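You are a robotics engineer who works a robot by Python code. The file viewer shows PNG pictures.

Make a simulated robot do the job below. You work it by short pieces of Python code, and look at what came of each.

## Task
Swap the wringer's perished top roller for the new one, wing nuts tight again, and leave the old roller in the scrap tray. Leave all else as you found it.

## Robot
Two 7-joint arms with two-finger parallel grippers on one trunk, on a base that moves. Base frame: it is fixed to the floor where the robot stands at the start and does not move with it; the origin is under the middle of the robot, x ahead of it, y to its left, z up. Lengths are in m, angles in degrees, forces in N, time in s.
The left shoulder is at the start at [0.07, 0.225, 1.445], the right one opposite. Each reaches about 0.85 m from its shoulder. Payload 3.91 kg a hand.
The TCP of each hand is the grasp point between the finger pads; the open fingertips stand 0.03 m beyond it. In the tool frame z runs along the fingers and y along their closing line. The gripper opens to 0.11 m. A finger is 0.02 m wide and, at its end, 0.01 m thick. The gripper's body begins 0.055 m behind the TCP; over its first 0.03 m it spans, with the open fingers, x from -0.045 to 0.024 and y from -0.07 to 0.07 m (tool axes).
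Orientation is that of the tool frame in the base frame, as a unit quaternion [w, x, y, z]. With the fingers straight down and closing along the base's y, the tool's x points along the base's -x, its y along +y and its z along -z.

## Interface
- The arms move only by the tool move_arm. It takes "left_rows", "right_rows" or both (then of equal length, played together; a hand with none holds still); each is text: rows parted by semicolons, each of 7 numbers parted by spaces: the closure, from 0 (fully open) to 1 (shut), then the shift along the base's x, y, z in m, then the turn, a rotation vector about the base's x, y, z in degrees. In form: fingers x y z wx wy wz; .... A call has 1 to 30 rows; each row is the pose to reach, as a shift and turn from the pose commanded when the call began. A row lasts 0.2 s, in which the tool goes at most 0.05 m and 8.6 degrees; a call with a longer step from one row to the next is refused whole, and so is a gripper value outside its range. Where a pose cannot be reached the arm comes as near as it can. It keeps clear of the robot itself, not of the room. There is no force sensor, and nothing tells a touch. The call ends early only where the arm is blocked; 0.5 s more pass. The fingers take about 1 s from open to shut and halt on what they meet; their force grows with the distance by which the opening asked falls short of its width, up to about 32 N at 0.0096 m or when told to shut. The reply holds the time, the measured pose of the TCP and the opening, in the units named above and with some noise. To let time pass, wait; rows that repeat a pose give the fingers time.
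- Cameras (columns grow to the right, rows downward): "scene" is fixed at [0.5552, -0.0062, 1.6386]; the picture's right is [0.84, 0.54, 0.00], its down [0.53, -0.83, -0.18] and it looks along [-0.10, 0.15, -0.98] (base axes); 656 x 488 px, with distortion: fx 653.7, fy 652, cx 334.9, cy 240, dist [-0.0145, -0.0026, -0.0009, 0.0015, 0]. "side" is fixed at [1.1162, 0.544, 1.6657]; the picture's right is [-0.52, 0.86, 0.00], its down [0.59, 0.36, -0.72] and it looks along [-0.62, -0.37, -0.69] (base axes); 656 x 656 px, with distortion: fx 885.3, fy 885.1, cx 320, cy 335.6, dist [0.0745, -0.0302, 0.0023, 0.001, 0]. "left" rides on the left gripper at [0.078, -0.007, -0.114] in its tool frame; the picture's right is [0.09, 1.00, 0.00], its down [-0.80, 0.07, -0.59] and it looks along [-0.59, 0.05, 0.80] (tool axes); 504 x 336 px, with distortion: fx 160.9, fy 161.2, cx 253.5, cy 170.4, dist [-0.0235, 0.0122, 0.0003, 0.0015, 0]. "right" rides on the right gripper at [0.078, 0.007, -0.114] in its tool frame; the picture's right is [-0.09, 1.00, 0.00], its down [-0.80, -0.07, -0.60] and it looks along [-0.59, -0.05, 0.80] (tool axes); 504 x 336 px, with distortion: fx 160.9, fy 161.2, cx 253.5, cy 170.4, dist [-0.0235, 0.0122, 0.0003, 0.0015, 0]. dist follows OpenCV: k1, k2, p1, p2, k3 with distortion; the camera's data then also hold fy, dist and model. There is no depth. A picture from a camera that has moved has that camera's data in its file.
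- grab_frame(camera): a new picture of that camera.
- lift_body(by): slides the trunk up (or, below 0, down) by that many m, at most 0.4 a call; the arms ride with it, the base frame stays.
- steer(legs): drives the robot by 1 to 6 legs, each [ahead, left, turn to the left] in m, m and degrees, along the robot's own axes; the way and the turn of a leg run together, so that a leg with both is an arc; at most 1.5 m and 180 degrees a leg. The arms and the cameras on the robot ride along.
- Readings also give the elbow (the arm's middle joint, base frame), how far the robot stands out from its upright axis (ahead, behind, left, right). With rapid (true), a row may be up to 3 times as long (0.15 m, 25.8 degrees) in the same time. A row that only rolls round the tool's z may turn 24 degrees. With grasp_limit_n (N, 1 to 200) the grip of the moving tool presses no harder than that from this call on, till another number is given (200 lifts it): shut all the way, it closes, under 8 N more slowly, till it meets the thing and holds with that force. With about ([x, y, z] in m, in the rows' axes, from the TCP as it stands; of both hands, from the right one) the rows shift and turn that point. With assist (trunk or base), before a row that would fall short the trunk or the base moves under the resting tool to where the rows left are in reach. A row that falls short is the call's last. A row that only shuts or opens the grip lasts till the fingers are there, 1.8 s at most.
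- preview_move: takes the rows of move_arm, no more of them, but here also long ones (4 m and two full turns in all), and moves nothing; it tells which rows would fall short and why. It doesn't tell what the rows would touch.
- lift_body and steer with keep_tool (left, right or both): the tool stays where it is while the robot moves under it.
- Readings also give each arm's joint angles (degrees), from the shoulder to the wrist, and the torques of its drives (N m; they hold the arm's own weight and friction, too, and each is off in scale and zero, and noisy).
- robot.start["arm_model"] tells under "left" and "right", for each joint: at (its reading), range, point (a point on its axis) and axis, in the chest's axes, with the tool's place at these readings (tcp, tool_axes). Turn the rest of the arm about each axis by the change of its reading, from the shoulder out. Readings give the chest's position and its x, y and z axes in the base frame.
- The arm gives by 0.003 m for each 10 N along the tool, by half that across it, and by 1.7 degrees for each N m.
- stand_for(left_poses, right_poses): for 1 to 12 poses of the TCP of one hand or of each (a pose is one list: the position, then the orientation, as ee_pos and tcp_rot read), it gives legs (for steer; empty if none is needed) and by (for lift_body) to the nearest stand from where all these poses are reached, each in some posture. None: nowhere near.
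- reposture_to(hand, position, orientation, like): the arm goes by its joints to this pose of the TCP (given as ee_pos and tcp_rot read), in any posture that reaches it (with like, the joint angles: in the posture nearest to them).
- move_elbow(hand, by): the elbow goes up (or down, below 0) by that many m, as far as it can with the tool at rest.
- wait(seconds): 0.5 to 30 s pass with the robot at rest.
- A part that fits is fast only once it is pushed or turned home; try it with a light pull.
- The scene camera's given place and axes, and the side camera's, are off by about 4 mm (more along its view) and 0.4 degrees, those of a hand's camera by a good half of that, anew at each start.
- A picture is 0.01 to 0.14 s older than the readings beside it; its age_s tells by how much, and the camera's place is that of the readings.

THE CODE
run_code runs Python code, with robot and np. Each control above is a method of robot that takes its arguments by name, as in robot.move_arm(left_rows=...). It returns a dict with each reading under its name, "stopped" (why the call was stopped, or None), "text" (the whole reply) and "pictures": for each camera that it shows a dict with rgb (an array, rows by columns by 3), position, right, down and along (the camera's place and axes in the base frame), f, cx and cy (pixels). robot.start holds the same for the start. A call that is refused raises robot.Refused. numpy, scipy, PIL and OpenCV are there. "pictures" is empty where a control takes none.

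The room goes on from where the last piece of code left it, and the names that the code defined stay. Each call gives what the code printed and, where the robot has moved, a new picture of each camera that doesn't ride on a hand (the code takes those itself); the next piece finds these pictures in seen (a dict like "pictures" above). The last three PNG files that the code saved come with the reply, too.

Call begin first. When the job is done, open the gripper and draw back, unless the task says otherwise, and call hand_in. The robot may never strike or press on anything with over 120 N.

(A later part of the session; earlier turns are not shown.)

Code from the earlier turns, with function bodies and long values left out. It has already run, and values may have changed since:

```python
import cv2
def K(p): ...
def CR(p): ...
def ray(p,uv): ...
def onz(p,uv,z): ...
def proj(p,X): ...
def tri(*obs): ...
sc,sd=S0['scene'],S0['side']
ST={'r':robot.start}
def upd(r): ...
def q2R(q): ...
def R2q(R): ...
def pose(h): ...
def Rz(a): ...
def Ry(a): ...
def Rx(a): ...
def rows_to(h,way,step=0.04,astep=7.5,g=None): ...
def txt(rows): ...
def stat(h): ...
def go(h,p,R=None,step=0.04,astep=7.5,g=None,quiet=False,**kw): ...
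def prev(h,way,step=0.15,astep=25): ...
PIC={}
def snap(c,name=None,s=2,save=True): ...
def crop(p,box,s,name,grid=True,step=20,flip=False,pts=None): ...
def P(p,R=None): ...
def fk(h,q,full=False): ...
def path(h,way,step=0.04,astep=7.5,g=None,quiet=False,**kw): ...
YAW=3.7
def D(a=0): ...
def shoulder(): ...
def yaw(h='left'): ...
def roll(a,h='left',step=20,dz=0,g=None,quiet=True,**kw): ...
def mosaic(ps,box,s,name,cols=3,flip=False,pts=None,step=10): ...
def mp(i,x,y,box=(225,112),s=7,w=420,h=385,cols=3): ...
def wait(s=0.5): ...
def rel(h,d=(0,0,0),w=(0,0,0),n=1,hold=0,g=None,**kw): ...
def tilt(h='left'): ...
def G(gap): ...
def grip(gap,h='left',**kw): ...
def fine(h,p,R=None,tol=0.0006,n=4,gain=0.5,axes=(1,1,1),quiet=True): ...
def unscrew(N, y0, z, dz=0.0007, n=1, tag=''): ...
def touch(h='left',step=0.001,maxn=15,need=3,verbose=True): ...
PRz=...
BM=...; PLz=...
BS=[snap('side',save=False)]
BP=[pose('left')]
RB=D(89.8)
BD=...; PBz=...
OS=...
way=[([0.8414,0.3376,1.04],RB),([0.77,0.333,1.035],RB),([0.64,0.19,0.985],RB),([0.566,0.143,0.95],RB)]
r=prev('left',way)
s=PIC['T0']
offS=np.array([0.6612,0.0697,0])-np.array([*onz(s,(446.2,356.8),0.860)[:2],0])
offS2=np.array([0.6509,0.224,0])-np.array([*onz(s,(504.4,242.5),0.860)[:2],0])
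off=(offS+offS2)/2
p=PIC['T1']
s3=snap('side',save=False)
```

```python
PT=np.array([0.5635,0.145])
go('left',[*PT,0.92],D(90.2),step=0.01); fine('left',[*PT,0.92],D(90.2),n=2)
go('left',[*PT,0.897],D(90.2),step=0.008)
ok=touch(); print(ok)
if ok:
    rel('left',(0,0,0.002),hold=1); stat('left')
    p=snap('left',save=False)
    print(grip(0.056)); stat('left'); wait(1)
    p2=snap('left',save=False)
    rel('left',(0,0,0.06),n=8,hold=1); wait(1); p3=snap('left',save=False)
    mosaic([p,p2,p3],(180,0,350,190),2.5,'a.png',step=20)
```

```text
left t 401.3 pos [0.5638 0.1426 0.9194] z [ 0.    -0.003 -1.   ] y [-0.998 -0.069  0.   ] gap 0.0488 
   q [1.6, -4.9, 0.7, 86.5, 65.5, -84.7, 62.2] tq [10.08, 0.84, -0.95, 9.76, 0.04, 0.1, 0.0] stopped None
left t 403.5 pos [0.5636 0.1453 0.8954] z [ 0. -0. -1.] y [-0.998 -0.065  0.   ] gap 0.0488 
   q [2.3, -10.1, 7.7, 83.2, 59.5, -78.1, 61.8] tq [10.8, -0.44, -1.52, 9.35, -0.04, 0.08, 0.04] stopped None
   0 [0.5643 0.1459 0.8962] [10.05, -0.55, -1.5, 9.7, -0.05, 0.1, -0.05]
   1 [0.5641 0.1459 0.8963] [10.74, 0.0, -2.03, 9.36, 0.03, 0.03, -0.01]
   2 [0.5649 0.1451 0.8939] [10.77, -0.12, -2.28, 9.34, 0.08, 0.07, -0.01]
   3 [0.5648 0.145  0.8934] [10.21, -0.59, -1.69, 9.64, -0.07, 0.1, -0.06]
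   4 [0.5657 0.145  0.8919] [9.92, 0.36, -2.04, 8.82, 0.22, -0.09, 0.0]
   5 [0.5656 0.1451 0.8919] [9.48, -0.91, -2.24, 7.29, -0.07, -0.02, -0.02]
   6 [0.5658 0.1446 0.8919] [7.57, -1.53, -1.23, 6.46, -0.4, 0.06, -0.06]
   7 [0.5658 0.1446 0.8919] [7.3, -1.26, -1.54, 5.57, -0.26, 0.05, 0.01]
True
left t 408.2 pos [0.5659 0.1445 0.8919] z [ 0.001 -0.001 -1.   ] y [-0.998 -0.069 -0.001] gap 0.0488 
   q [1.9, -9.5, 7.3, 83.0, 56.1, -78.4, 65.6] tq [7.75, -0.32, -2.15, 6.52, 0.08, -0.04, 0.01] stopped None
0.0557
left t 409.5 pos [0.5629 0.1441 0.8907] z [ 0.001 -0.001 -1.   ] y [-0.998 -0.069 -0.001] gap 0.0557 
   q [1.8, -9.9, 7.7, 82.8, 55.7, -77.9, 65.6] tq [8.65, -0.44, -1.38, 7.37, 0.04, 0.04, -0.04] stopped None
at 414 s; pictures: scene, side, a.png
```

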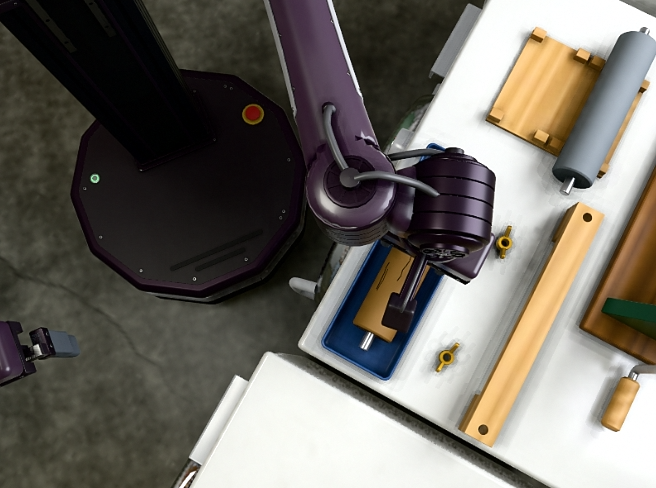

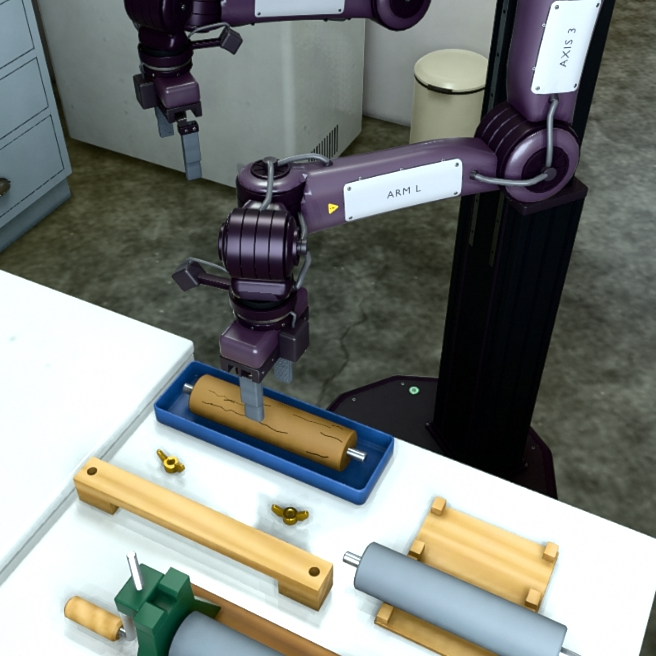

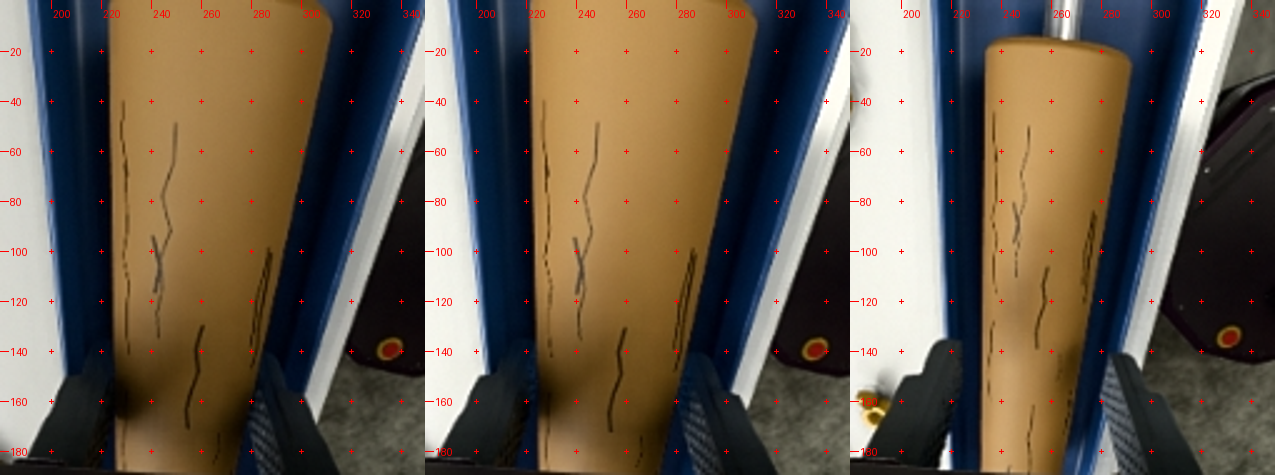

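```python
a=onz(sc,(564.3,190),0.882)+off; b=onz(sc,(644.3,29.5),0.882)+off
print(a,b,(a+b)/2,np.linalg.norm(a-b),np.degrees(np.arctan2(*(b-a)[[1,0]])))
NC=((a+b)/2)[:2]; ya=np.degrees(np.arctan2(*(b-a)[[1,0]]))
RN=D(ya-YAW)
way=[([0.60,0.2,0.975],D(90)),([0.66,0.35,0.98],RN),([*NC,0.977],RN)]
r=prev('left',way)
if 'every row' in r['text']:
    path('left',way,step=0.03); grip(0.085)
    fine('left',[*NC,0.977],RN,n=2,quiet=False); wait()
    p=snap('left','N1',save=False); crop(p,(170,0,340,190),5,'a.png')
    go('left',[NC[0]-0.0065,NC[1]+0.1,0.987],RN,step=0.03); wait()
    p=snap('left','N2',save=False); crop(p,(170,0,340,190),5,'b.png')
```

```text
[0.6766 0.3119 0.882 ] [0.6609 0.5485 0.882 ] [0.6687 0.4302 0.882 ] 0.23712110769338707 93.80562837471865
every row is in reach
left t 416.7 pos [0.6691 0.4305 0.9762] z [ 0.    -0.003 -1.   ] y [-0.998 -0.058  0.   ] gap 0.0557 
   q [7.4, 12.5, 39.5, 80.5, 50.1, -96.5, 37.0] tq [6.82, 10.24, 0.49, 8.09, 0.14, 0.06, 0.02] stopped None
left t 420.1 pos [0.6679 0.4296 0.9773] z [-0.001 -0.001 -1.   ] y [-0.998 -0.069  0.001] gap 0.0848 
   q [7.3, 12.6, 39.1, 80.6, 50.4, -96.8, 37.5] tq [6.78, 10.29, 1.09, 8.03, 0.12, 0.06, -0.04] stopped None
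left t 422.0 pos [0.6618 0.5294 0.9878] z [-0.001 -0.001 -1.   ] y [-0.998 -0.069  0.001] gap 0.0848 
   q [8.3, 18.3, 52.6, 74.8, 44.3, -96.3, 29.4] tq [5.24, 13.19, 0.37, 8.26, 0.13, 0.05, 0.0] stopped None
at 423 s; pictures: scene, side, a.png, b.png
```

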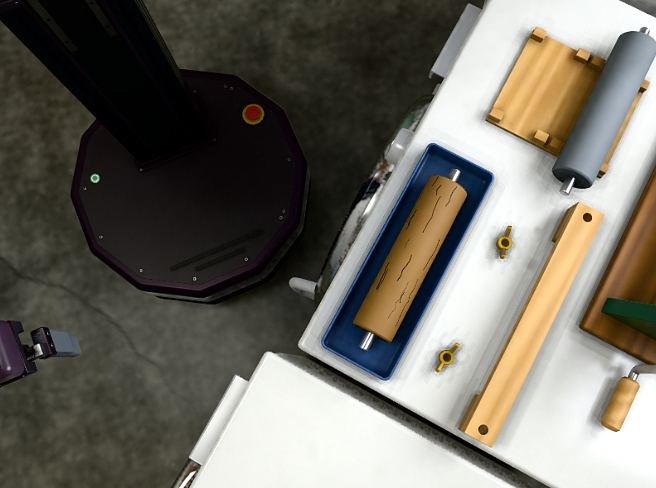

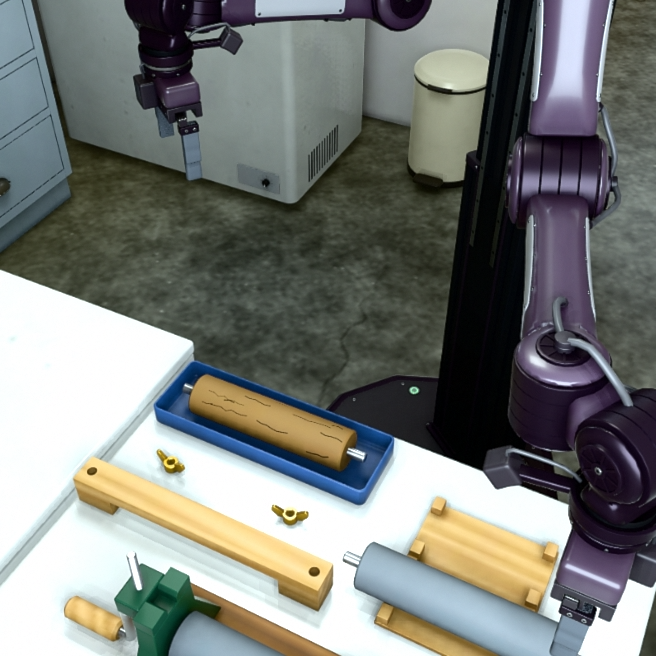

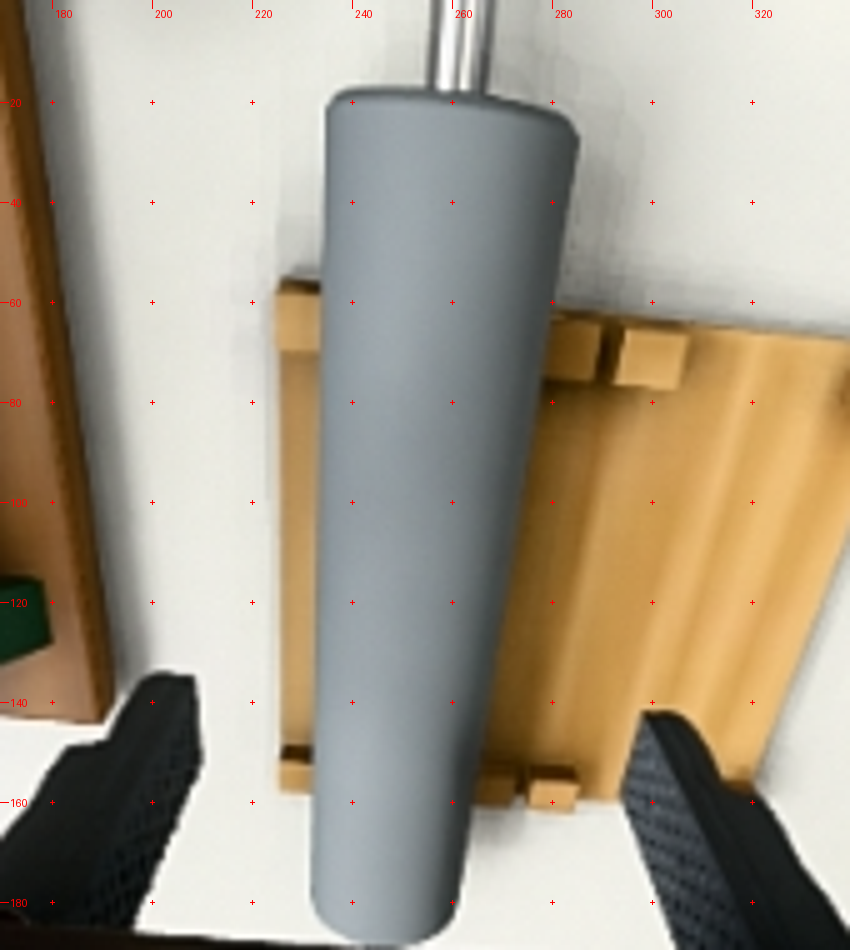

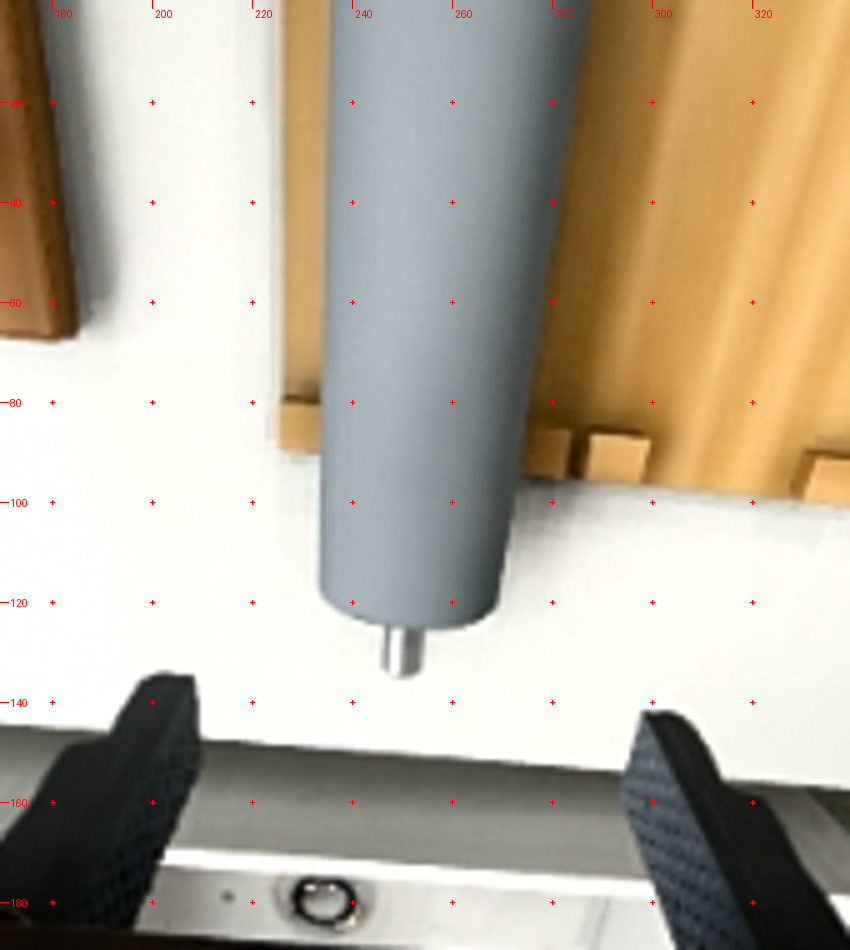

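```python
NC=np.array([0.6686,0.4297]); RN=D(89.9)
grip(0.075)
path('left',[([*NC,0.96],RN),([*NC,0.90],RN)],step=0.015)
fine('left',[*NC,0.8957],RN,quiet=False)
print(grip(0.0)); stat('left'); NG=pose('left')
pa=snap('left','N3',save=False)
rel('left',(0,0,0.02),n=6,hold=1);stat('left')
rel('left',(0,0,0.05),n=5,hold=1); wait()
pb=snap('left','N4',save=False)
mosaic([PIC['O4'],pa,pb],(190,0,330,190),3,'a.png',step=20)
```

```text
left t 426.4 pos [0.6696 0.4311 0.8993] z [-0.001  0.001 -1.   ] y [-0.998 -0.064  0.001] gap 0.0749 
   q [15.3, 7.3, 50.8, 66.9, 42.9, -79.3, 34.6] tq [8.32, 9.69, -1.07, 8.16, 0.01, 0.08, -0.04] stopped None
left t 428.5 pos [0.6682 0.4309 0.8963] z [ 0.001  0.001 -1.   ] y [-0.998 -0.064 -0.001] gap 0.0749 
   q [15.6, 7.0, 51.3, 66.4, 42.5, -78.5, 34.7] tq [8.68, 10.3, -1.08, 7.62, -0.02, 0.05, -0.04] stopped None
0.0495
left t 430.7 pos [0.6686 0.4296 0.8971] z [-0.007 -0.002 -1.   ] y [-0.998 -0.062  0.007] gap 0.0495 
   q [15.6, 7.4, 50.8, 66.1, 42.8, -79.1, 34.8] tq [9.49, 9.3, -0.96, 7.21, -0.31, 0.18, -0.03] stopped None
left t 432.2 pos [0.6688 0.429  0.915 ] z [-0.006 -0.    -1.   ] y [-0.998 -0.061  0.006] gap 0.0494 
   q [13.7, 7.9, 47.6, 70.1, 45.6, -83.2, 34.6] tq [9.95, 12.53, -0.77, 9.51, 0.03, -0.04, -0.05] stopped None
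at 434 s; pictures: scene, side, a.png
```

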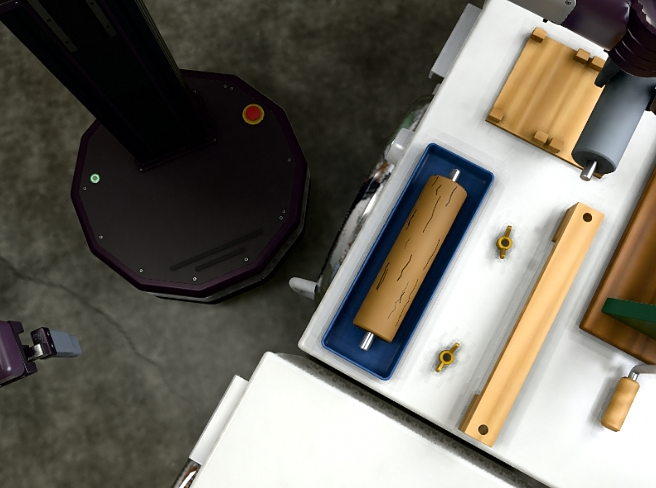

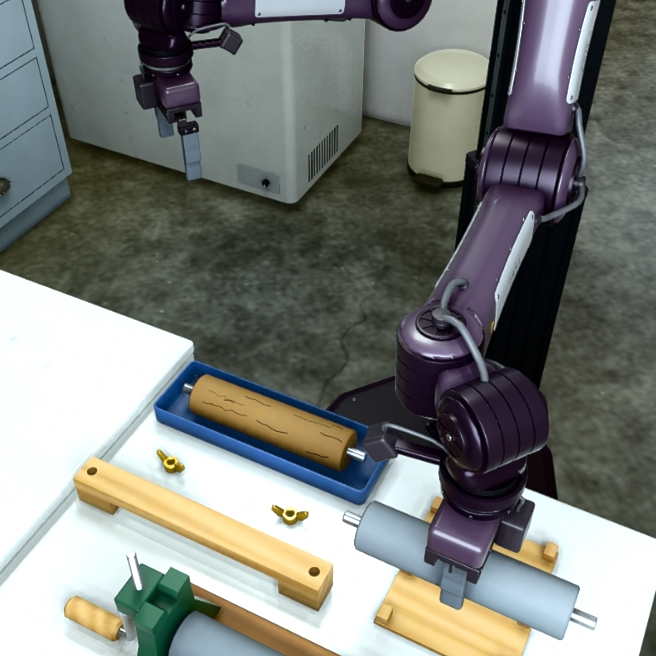

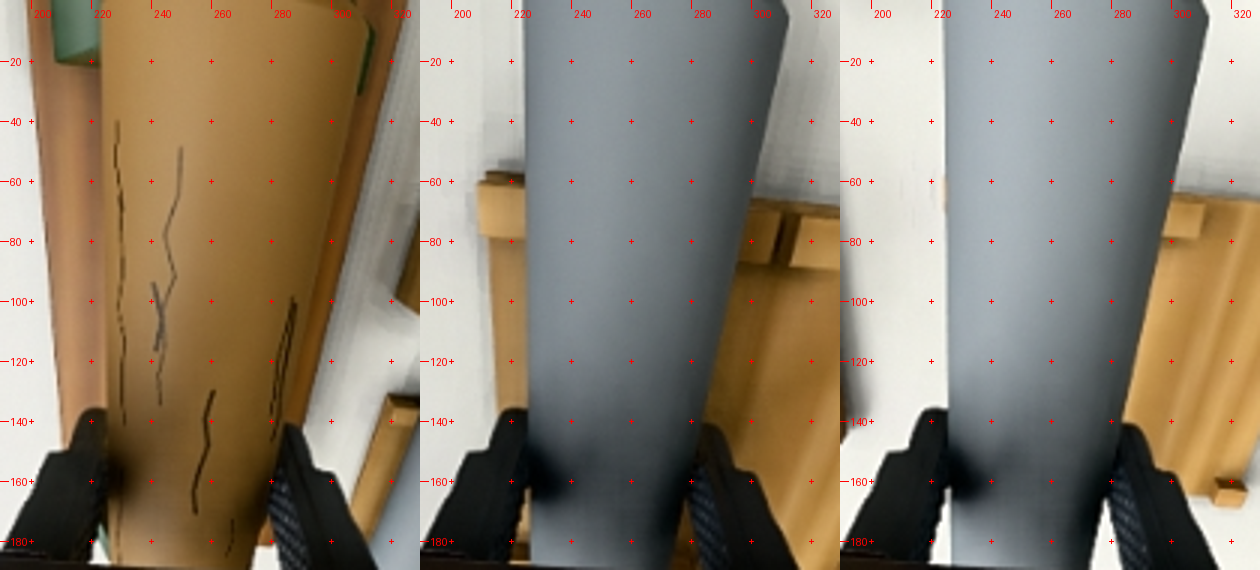

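```python
print(onz(PIC['O4'],(311.7,9),1.0248-0.013)-[0.8413,0.3374,0], onz(pb,(312.3,4.5),pose('left')[0][2]-0.013)-[*pose('left')[0][:2],0])
RO=D(89.8)
way=[([0.70,0.41,1.02],RO),([0.76,0.36,1.045],RO),([0.8412,0.340,1.045],RO),([0.8412,0.340,1.026],RO)]
r=prev('left',way)
if 'every row' in r['text']:
    path('left',way,step=0.02)
    fine('left',[0.8412,0.340,1.025],RO,quiet=False); wait()
    s=snap('side',save=False)
    mosaic([OS[3],s],(110,530,230,650),5,'b.png',cols=2,step=10)
```

```text
[-0.0185 -0.1005  1.0118] [-0.0183 -0.1027  0.9536]
every row is in reach
left t 438.0 pos [0.8386 0.3414 1.0246] z [ 0.003  0.    -1.   ] y [-0.998 -0.065 -0.003] gap 0.0494 
   q [43.6, 23.3, 26.5, 38.6, 38.7, -85.4, 54.8] tq [18.46, 10.67, -1.14, 10.21, 0.08, -0.04, -0.04] stopped None
left t 440.6 pos [0.8416 0.3397 1.026 ] z [-0.001 -0.001 -1.   ] y [-0.998 -0.065  0.001] gap 0.0494 
   q [44.7, 23.7, 26.4, 36.9, 37.9, -84.9, 55.4] tq [18.46, 10.58, -0.9, 10.22, 0.06, 0.0, -0.05] stopped None
at 441 s; pictures: scene, side, b.png
```

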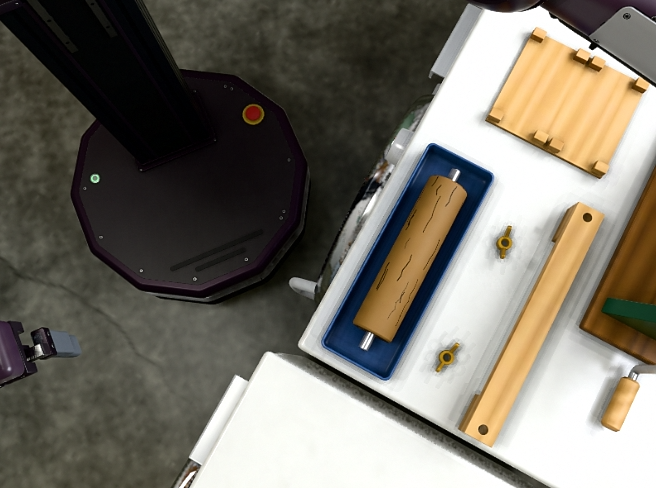

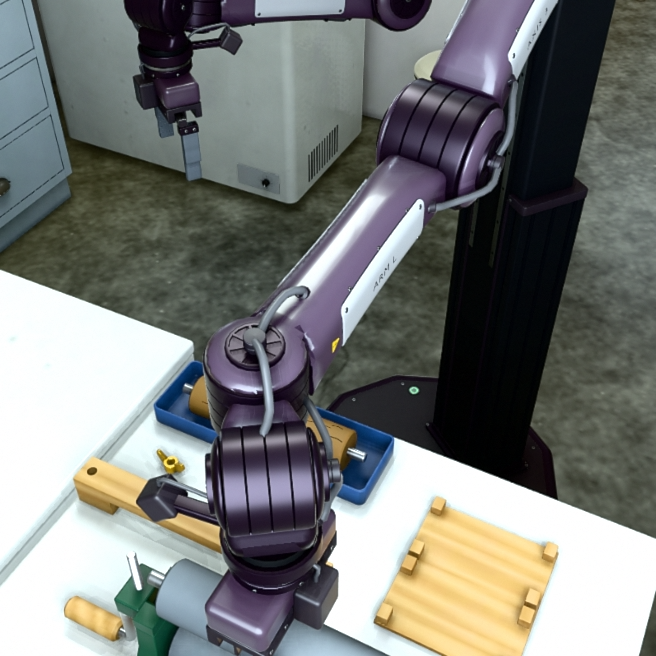

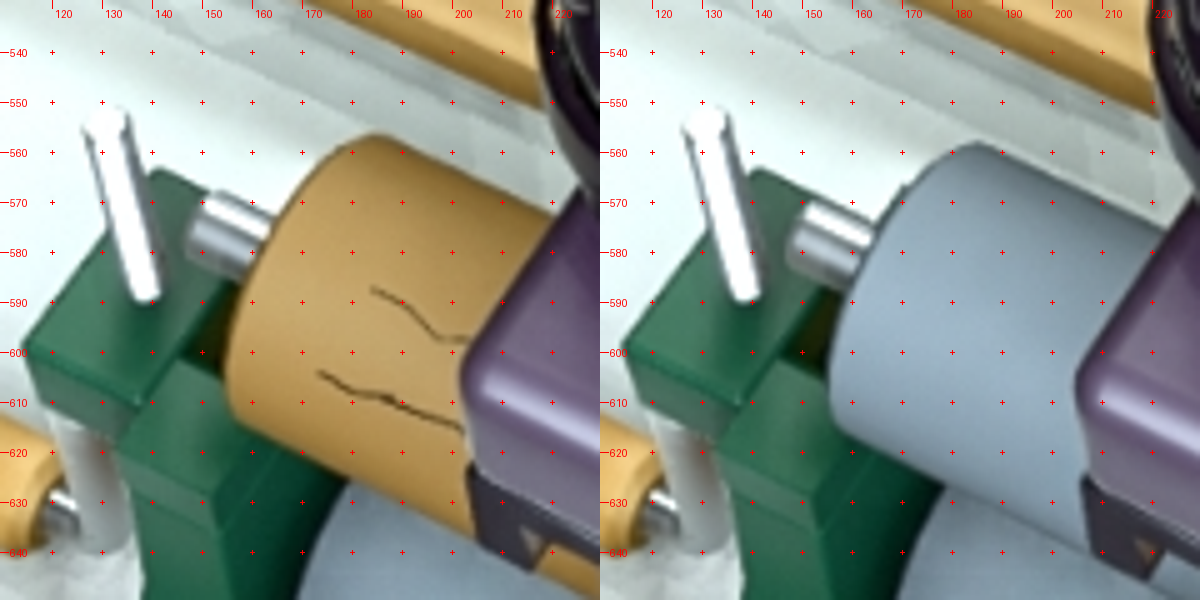

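```python
ss=[]
for z in (1.012,1.004,0.997):
    p0=pose('left')[0]
    rel('left',(0.5*(0.8409-p0[0]),0.5*(0.340-p0[1]),z-p0[2]),n=4,hold=1); r=ST['r']
    print(pose('left')[0],round(yaw(),2),tilt(),r['left_joint torques']); ss.append(snap('side',save=False))
    if r['left_joint torques'][3]<7.5: break
else:
    ok=touch(); print(ok); ss.append(snap('side',save=False))
mosaic(ss,(110,530,210,650),3.5,'b.png',cols=4,step=20)
```

```text
[0.8419 0.3414 1.0109] 93.65 [ 0.08 -0.08] [18.2, 10.36, -1.12, 10.29, 0.13, -0.07, -0.06]
[0.8402 0.3389 1.005 ] 93.73 [ 0.08 -0.08] [19.09, 10.33, -0.97, 9.66, -0.01, 0.11, 0.01]
[0.8402 0.3407 0.9958] 93.65 [-0.32 -0.01] [19.0, 11.06, -1.22, 9.72, -0.01, 0.03, -0.01]
   0 [0.8412 0.3406 0.9949] [18.48, 10.16, -1.1, 10.09, 0.03, 0.1, 0.0]
   1 [0.841  0.3404 0.9942] [18.66, 10.37, -1.07, 10.18, 0.04, 0.05, -0.02]
   2 [0.8423 0.3383 0.9934] [19.01, 10.9, -1.11, 10.14, 0.09, 0.08, -0.06]
   3 [0.84   0.3397 0.9916] [18.99, 10.26, -1.21, 9.81, 0.05, 0.0, -0.03]
   4 [0.8411 0.3396 0.9907] [18.71, 10.88, -1.59, 9.48, 0.17, 0.13, 0.02]
   5 [0.8413 0.3396 0.9907] [18.47, 10.87, -0.81, 9.15, -0.09, 0.25, 0.0]
   6 [0.8412 0.3396 0.9907] [15.46, 9.57, -0.94, 8.29, 0.29, -0.07, -0.07]
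   7 [0.8411 0.3396 0.9907] [15.13, 8.89, -0.18, 6.65, -0.05, -0.18, -0.08]
True
at 449 s; pictures: scene, side, b.png
```

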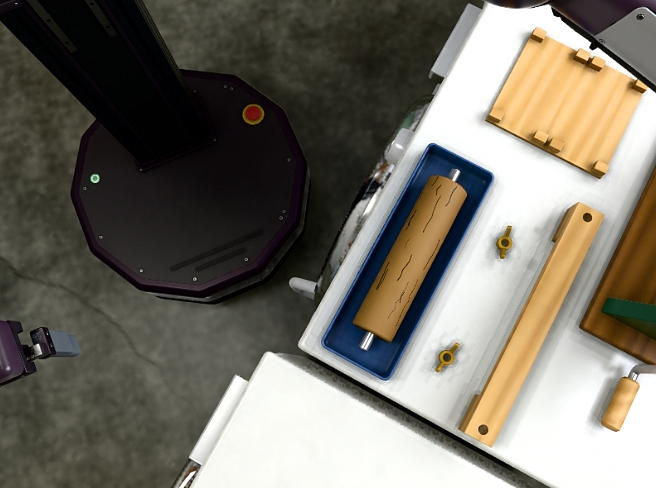

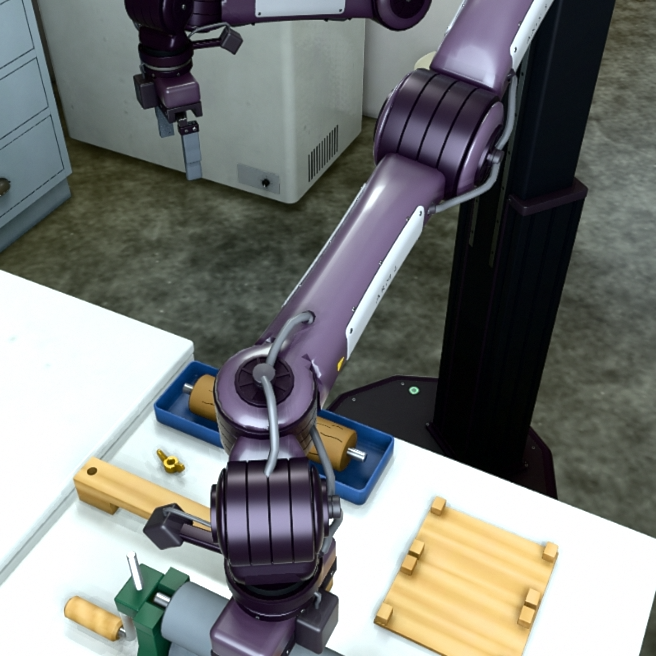

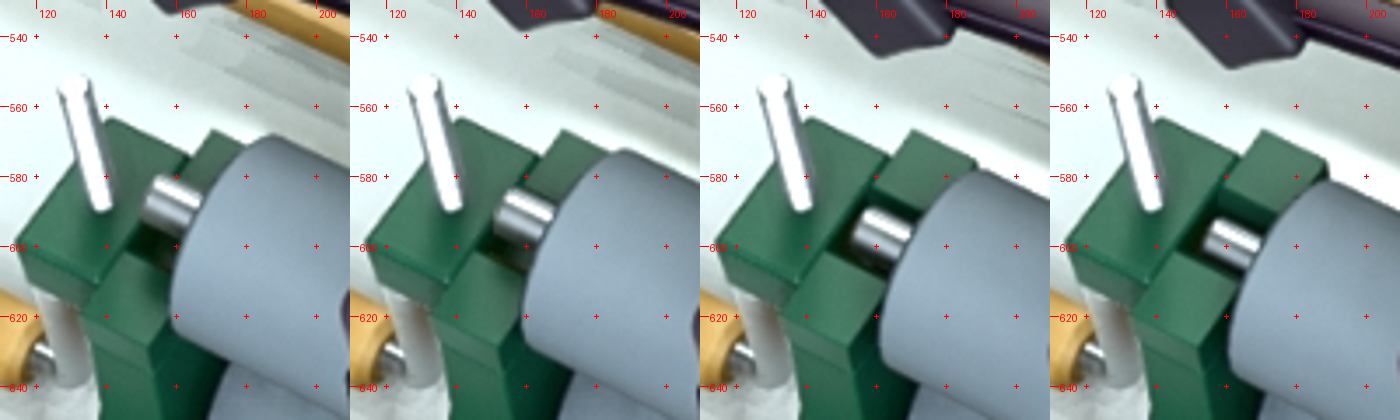

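```python
rel('left',(0,0,0.002),hold=1)
print(grip(0.075)); stat('left')
go('left',[*BM,1.07],RB,step=0.015); wait()
p=snap('left','N5',save=False)
go('left',[0.835,0.44,1.08],RB,step=0.03); wait()
p2=snap('left','N6',save=False)
mosaic([PIC['O1'],p],(200,0,320,60),5,'a.png',step=10)
mosaic([PIC['O2'],p2],(200,90,320,175),5,'b.png',step=10)
s=snap('side',save=False); mosaic([PIC['O2s'],s],(110,540,230,656),5,'c.png',cols=2,step=10)
```

```text
0.0751
left t 451.0 pos [0.8404 0.3385 0.9922] z [-0.006 -0.003 -1.   ] y [-0.998 -0.065  0.006] gap 0.0751 
   q [47.4, 24.4, 29.8, 27.3, 32.5, -77.0, 59.0] tq [15.9, 9.01, -0.72, 7.58, 0.01, 0.07, 0.02] stopped None
left t 452.7 pos [0.8438 0.3402 1.0686] z [ 0.001  0.001 -1.   ] y [-0.998 -0.058 -0.001] gap 0.0751 
   q [44.2, 25.2, 21.1, 42.8, 42.4, -92.7, 52.9] tq [15.89, 10.15, -0.47, 8.43, 0.11, -0.01, -0.07] stopped None
left t 454.4 pos [0.8336 0.4419 1.0814] z [ 0.    -0.003 -1.   ] y [-0.998 -0.065  0.   ] gap 0.0751 
   q [41.2, 33.0, 28.7, 42.7, 39.0, -94.2, 46.5] tq [13.6, 11.6, -0.31, 8.25, 0.13, 0.03, 0.02] stopped None
at 455 s; pictures: scene, side, a.png, b.png, c.png
```

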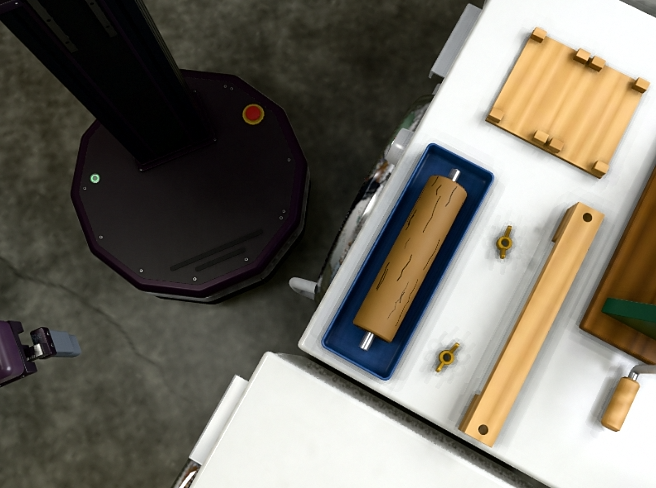

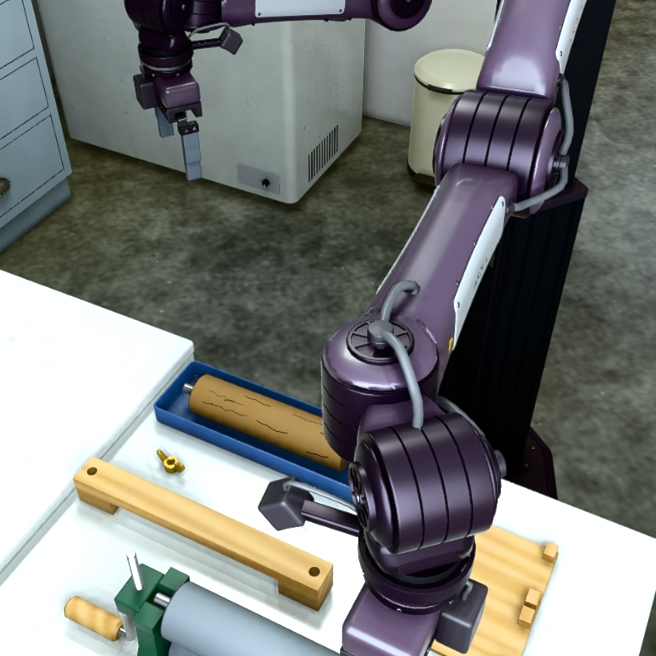

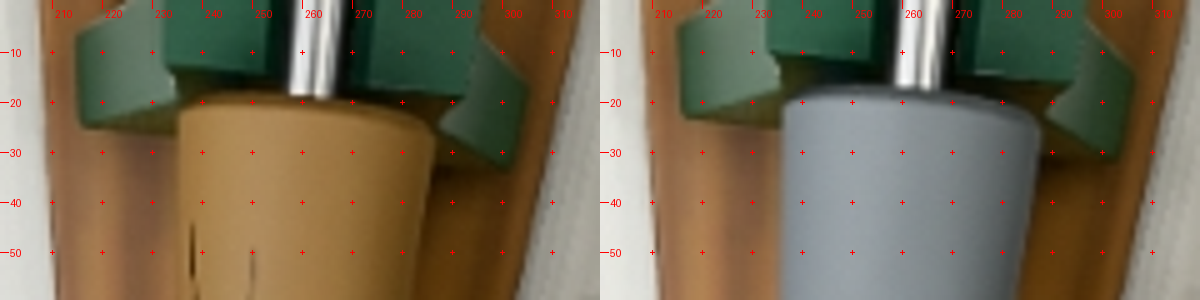

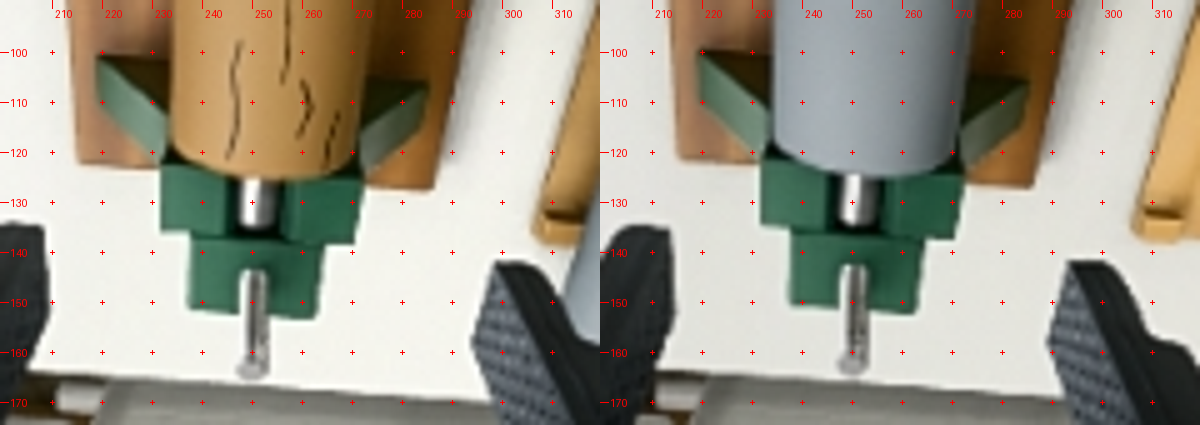

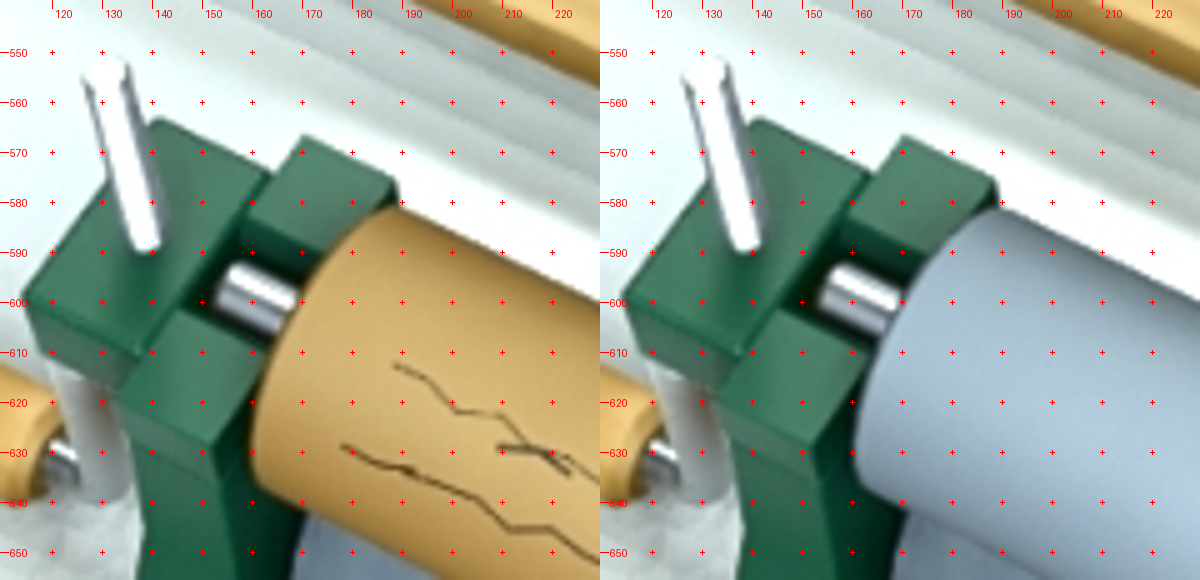

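```python
grip(0.055)
PBp=PBz[0]; RB=D(89.7)
way=[([0.78,0.30,1.075],RB),([0.74,0.2,1.03],RB),([*PBp[:2],0.97],RB),([*PBp[:2],0.925],RB)]
path('left',way,step=0.03)
fine('left',[*PBp[:2],0.925],RB,n=2)
go('left',[*PBp[:2],0.904],RB,step=0.008)
fine('left',[*PBp[:2],0.903],RB,n=5,quiet=False)
print(grip(0.0)); stat('left'); wait()
s1,s2,s3=snap('scene',save=False),snap('side',save=False),snap('left',save=False)
mosaic([BD[2],s2],(60,440,350,620),2.4,'a.png',cols=2,step=20)
def shift(pa,pb,box):
    x0,y0,x1,y1=box
    A=cv2.cvtColor(pa['rgb'],cv2.COLOR_RGB2GRAY).astype(np.float32)[y0:y1,x0:x1];B=cv2.cvtColor(pb['rgb'],cv2.COLOR_RGB2GRAY).astype(np.float32)[y0-8:y1+8,x0-8:x1+8]
    A=cv2.resize(A,None,fx=5,fy=5,interpolation=cv2.INTER_CUBIC);B=cv2.resize(B,None,fx=5,fy=5,interpolation=cv2.INTER_CUBIC)
    m=cv2.matchTemplate(B,A,cv2.TM_CCOEFF_NORMED);_,mx,_,l=cv2.minMaxLoc(m)
    return (l[0]/5-8,l[1]/5-8,round(mx,3))
print('beam R end',shift(BD[2],s2,(70,455,110,490)),'L end',shift(BD[2],s2,(300,555,335,590)),'finger',shift(BD[2],s2,(175,520,205,555)))
```

```text
left t 459.6 pos [0.7239 0.157  0.9232] z [-0.     0.003 -1.   ] y [-0.998 -0.057 -0.   ] gap 0.0554 
   q [30.1, -0.2, 19.8, 52.6, 48.4, -76.6, 62.6] tq [14.57, 2.71, -1.72, 7.77, 0.13, -0.05, -0.05] stopped None
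left t 462.3 pos [0.7236 0.1573 0.903 ] z [ 0. -0. -1.] y [-0.998 -0.057  0.   ] gap 0.0554 
   q [31.1, -0.9, 23.2, 48.6, 44.9, -72.2, 64.2] tq [15.23, 3.03, -1.67, 7.35, 0.01, 0.12, -0.02] stopped None
left t 464.9 pos [0.7229 0.1589 0.9021] z [-0.     0.003 -1.   ] y [-0.998 -0.057 -0.   ] gap 0.0554 
   q [31.0, -0.8, 23.3, 48.8, 44.9, -72.3, 64.0] tq [14.76, 3.9, -1.65, 7.28, 0.04, 0.04, -0.02] stopped None
0.0336
left t 466.4 pos [0.724 0.158 0.903] z [-0.003 -0.    -1.   ] y [-0.998 -0.057  0.003] gap 0.0336 
   q [31.3, -0.6, 23.4, 48.3, 44.8, -72.3, 64.1] tq [14.66, 3.48, -1.75, 7.32, 0.11, 0.09, -0.03] stopped None
beam R end (-0.5999999999999996, 0.5999999999999996, 0.995) L end (-1.2000000000000002, 1.8000000000000007, 0.971) finger (-0.40000000000000036, 1.1999999999999993, 0.997)
at 467 s; pictures: scene, side, a.png
```

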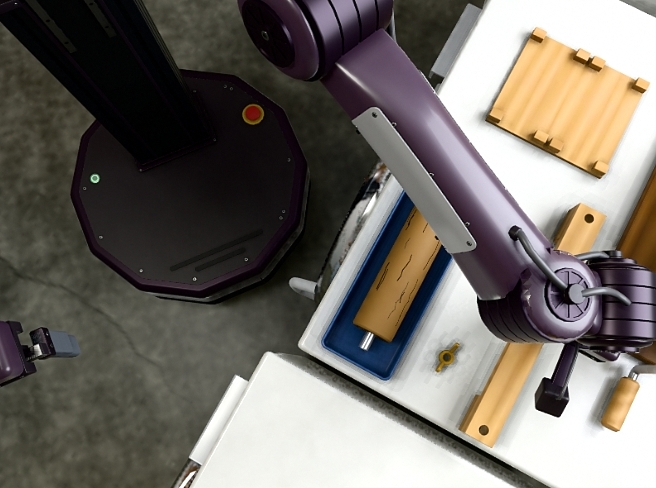

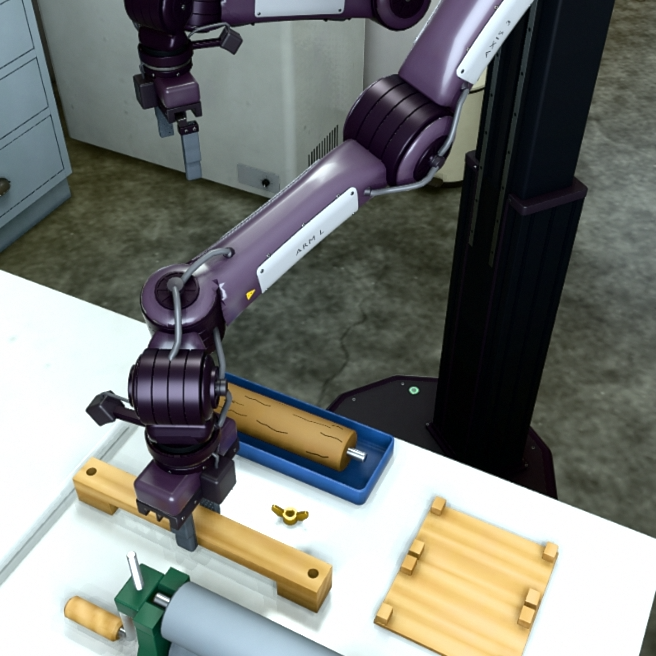

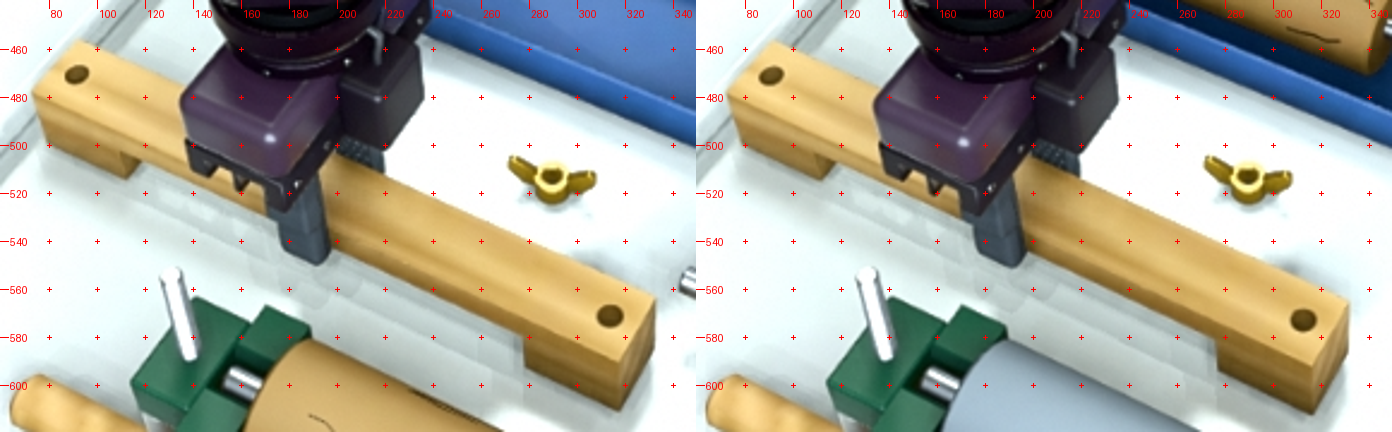

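```python
RB=D(89.7)
BT=np.array([0.8408,0.3383])
way=[([*PBp[:2],0.96],RB),([0.728,0.17,1.0],RB),([0.755,0.25,1.06],RB),([0.785,0.31,1.097],RB),([*BT,1.097],RB)]
path('left',way,step=0.02)
fine('left',[*BT,1.094],RB,quiet=False); wait()
s=snap('side',save=False); p=snap('left',save=False)
print(BP[6][0],'side shift',shift(BS[6],s,(95,495,150,545)),'frame',shift(BS[6],s,(112,585,150,630)))
B3=PIC['B3']
print('hand: beam near',shift(B3,p,(285,40,300,70)),'cheek near L',shift(B3,p,(210,9,232,35)),'base edge far',shift(B3,p,(210,100,225,130)))
mosaic([BS[6],s],(85,485,205,625),4.5,'a.png',cols=2,step=10)
mosaic([B3,p],(195,0,325,190),4.5,'b.png',cols=2,step=10)
```

```text
left t 471.5 pos [0.841  0.3404 1.0961] z [ 0.004  0.004 -1.   ] y [-0.998 -0.059 -0.004] gap 0.0336 
   q [43.1, 26.8, 17.7, 47.8, 43.7, -98.6, 53.4] tq [16.0, 9.75, 0.02, 8.75, 0.1, -0.03, -0.05] stopped None
left t 473.9 pos [0.841  0.3375 1.0946] z [ 0.004  0.004 -1.   ] y [-0.998 -0.059 -0.004] gap 0.0336 
   q [42.8, 26.5, 17.7, 48.0, 43.9, -98.5, 53.4] tq [16.8, 10.68, 0.33, 8.39, 0.06, 0.02, -0.03] stopped None
[0.8404 0.3387 1.0942] side shift (-1.0, -1.4000000000000004, 0.997) frame (0.0, 0.0, 1.0)
hand: beam near (-1.0, 6.6, 0.997) cheek near L (1.0, 0.5999999999999996, 0.99) base edge far (0.8000000000000007, 4.0, 0.997)
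at 474 s; pictures: scene, side, a.png, b.png
```

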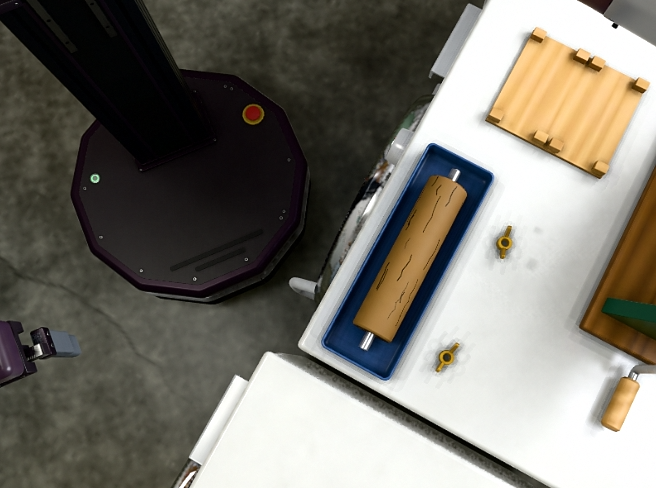

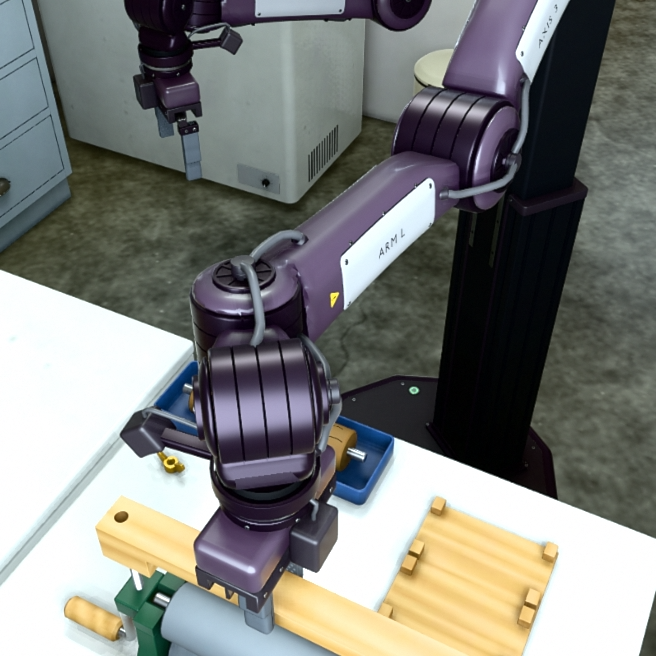

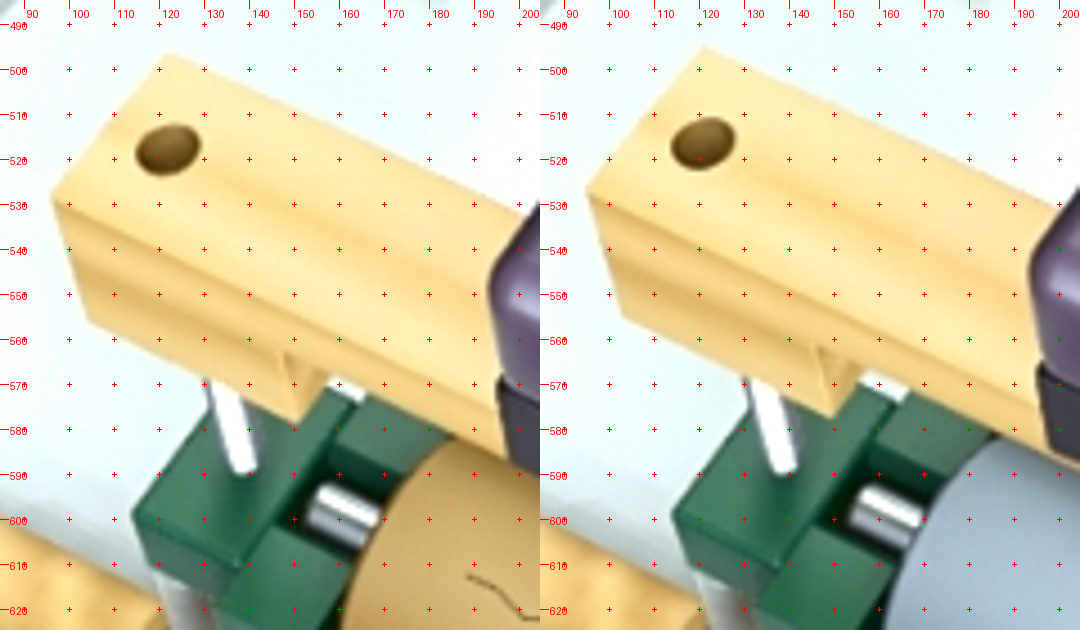

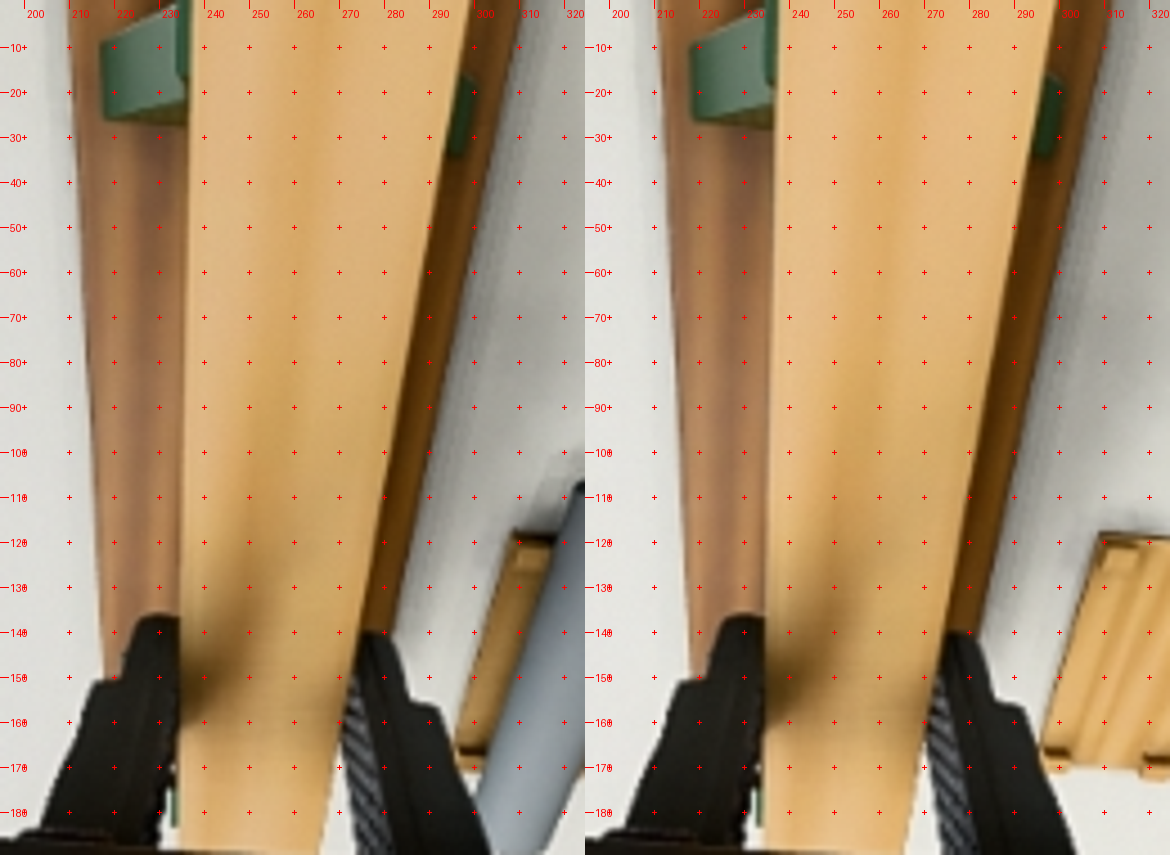

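```python
def lower(T,zend,step=0.002,h='left',k=0.3,verbose=True):
    still=0
    while pose(h)[0][2]>zend:
        p0=pose(h)[0]
        e=(np.array(T)-p0[:2]); e=np.where(np.abs(e)>0.0005,e*k,0) if still==0 else e*0
        rel(h,(*e,-step),hold=1); p1=pose(h)[0]
        if verbose: print('  ',p1,round(yaw(),2),tilt(),ST['r'][h+'_joint torques'])
        still=still+1 if abs(p1[2]-p0[2])<0.0003 else 0
        if still>=2: return False
    return True
BT=np.array([0.841,0.3384])
ok=lower(BT,1.072); print(ok)
s=snap('side',save=False); p=snap('left',save=False)
print(shift(BS[4],s,(98,510,150,560)),BP[4][0])
mosaic([BS[4],s],(85,485,205,625),4.5,'a.png',cols=2,step=10)
```

```text
[0.8398 0.3386 1.0929] 93.4 [0.24 0.25] [16.86, 9.62, 0.47, 8.43, 0.01, 0.08, 0.03]
   [0.8397 0.3385 1.0914] 93.4 [0.24 0.25] [16.82, 9.82, 0.36, 8.63, 0.02, 0.1, -0.01]
   [0.8414 0.3376 1.0885] 93.4 [0.32 0.17] [15.97, 9.46, 0.21, 8.71, 0.17, 0.02, -0.08]
   [0.8395 0.3383 1.0874] 93.4 [0.24 0.25] [16.82, 9.92, 0.26, 8.91, 0.08, 0.0, -0.01]
   [0.8411 0.3386 1.0841] 93.4 [0.24 0.25] [16.06, 9.82, 0.25, 8.73, 0.16, -0.04, -0.05]
   [0.8414 0.3384 1.0823] 93.4 [0.24 0.25] [16.92, 9.57, 0.21, 8.5, 0.0, 0.1, -0.01]
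   [0.8407 0.3377 1.0819] 93.4 [0.32 0.17] [15.87, 9.5, 0.24, 8.7, 0.15, 0.04, -0.07]
   [0.8403 0.3384 1.0792] 93.49 [0.32 0.17] [15.98, 9.63, 0.23, 8.58, 0.01, 0.09, -0.03]
   [0.843  0.3395 1.0765] 93.4 [0.24 0.25] [16.51, 10.18, 0.06, 8.82, 0.03, 0.04, -0.02]
   [0.8404 0.3389 1.0722] 93.4 [0.24 0.25] [16.25, 9.6, 0.09, 8.85, 0.12, 0.1, -0.06]
   [0.8406 0.3383 1.0715] 93.4 [0.24 0.25] [17.03, 9.64, -0.06, 8.47, 0.02, 0.09, -0.01]
True
(-0.40000000000000036, 1.0, 0.998) [0.8405 0.3382 1.0746]
at 481 s; pictures: scene, side, a.png
```

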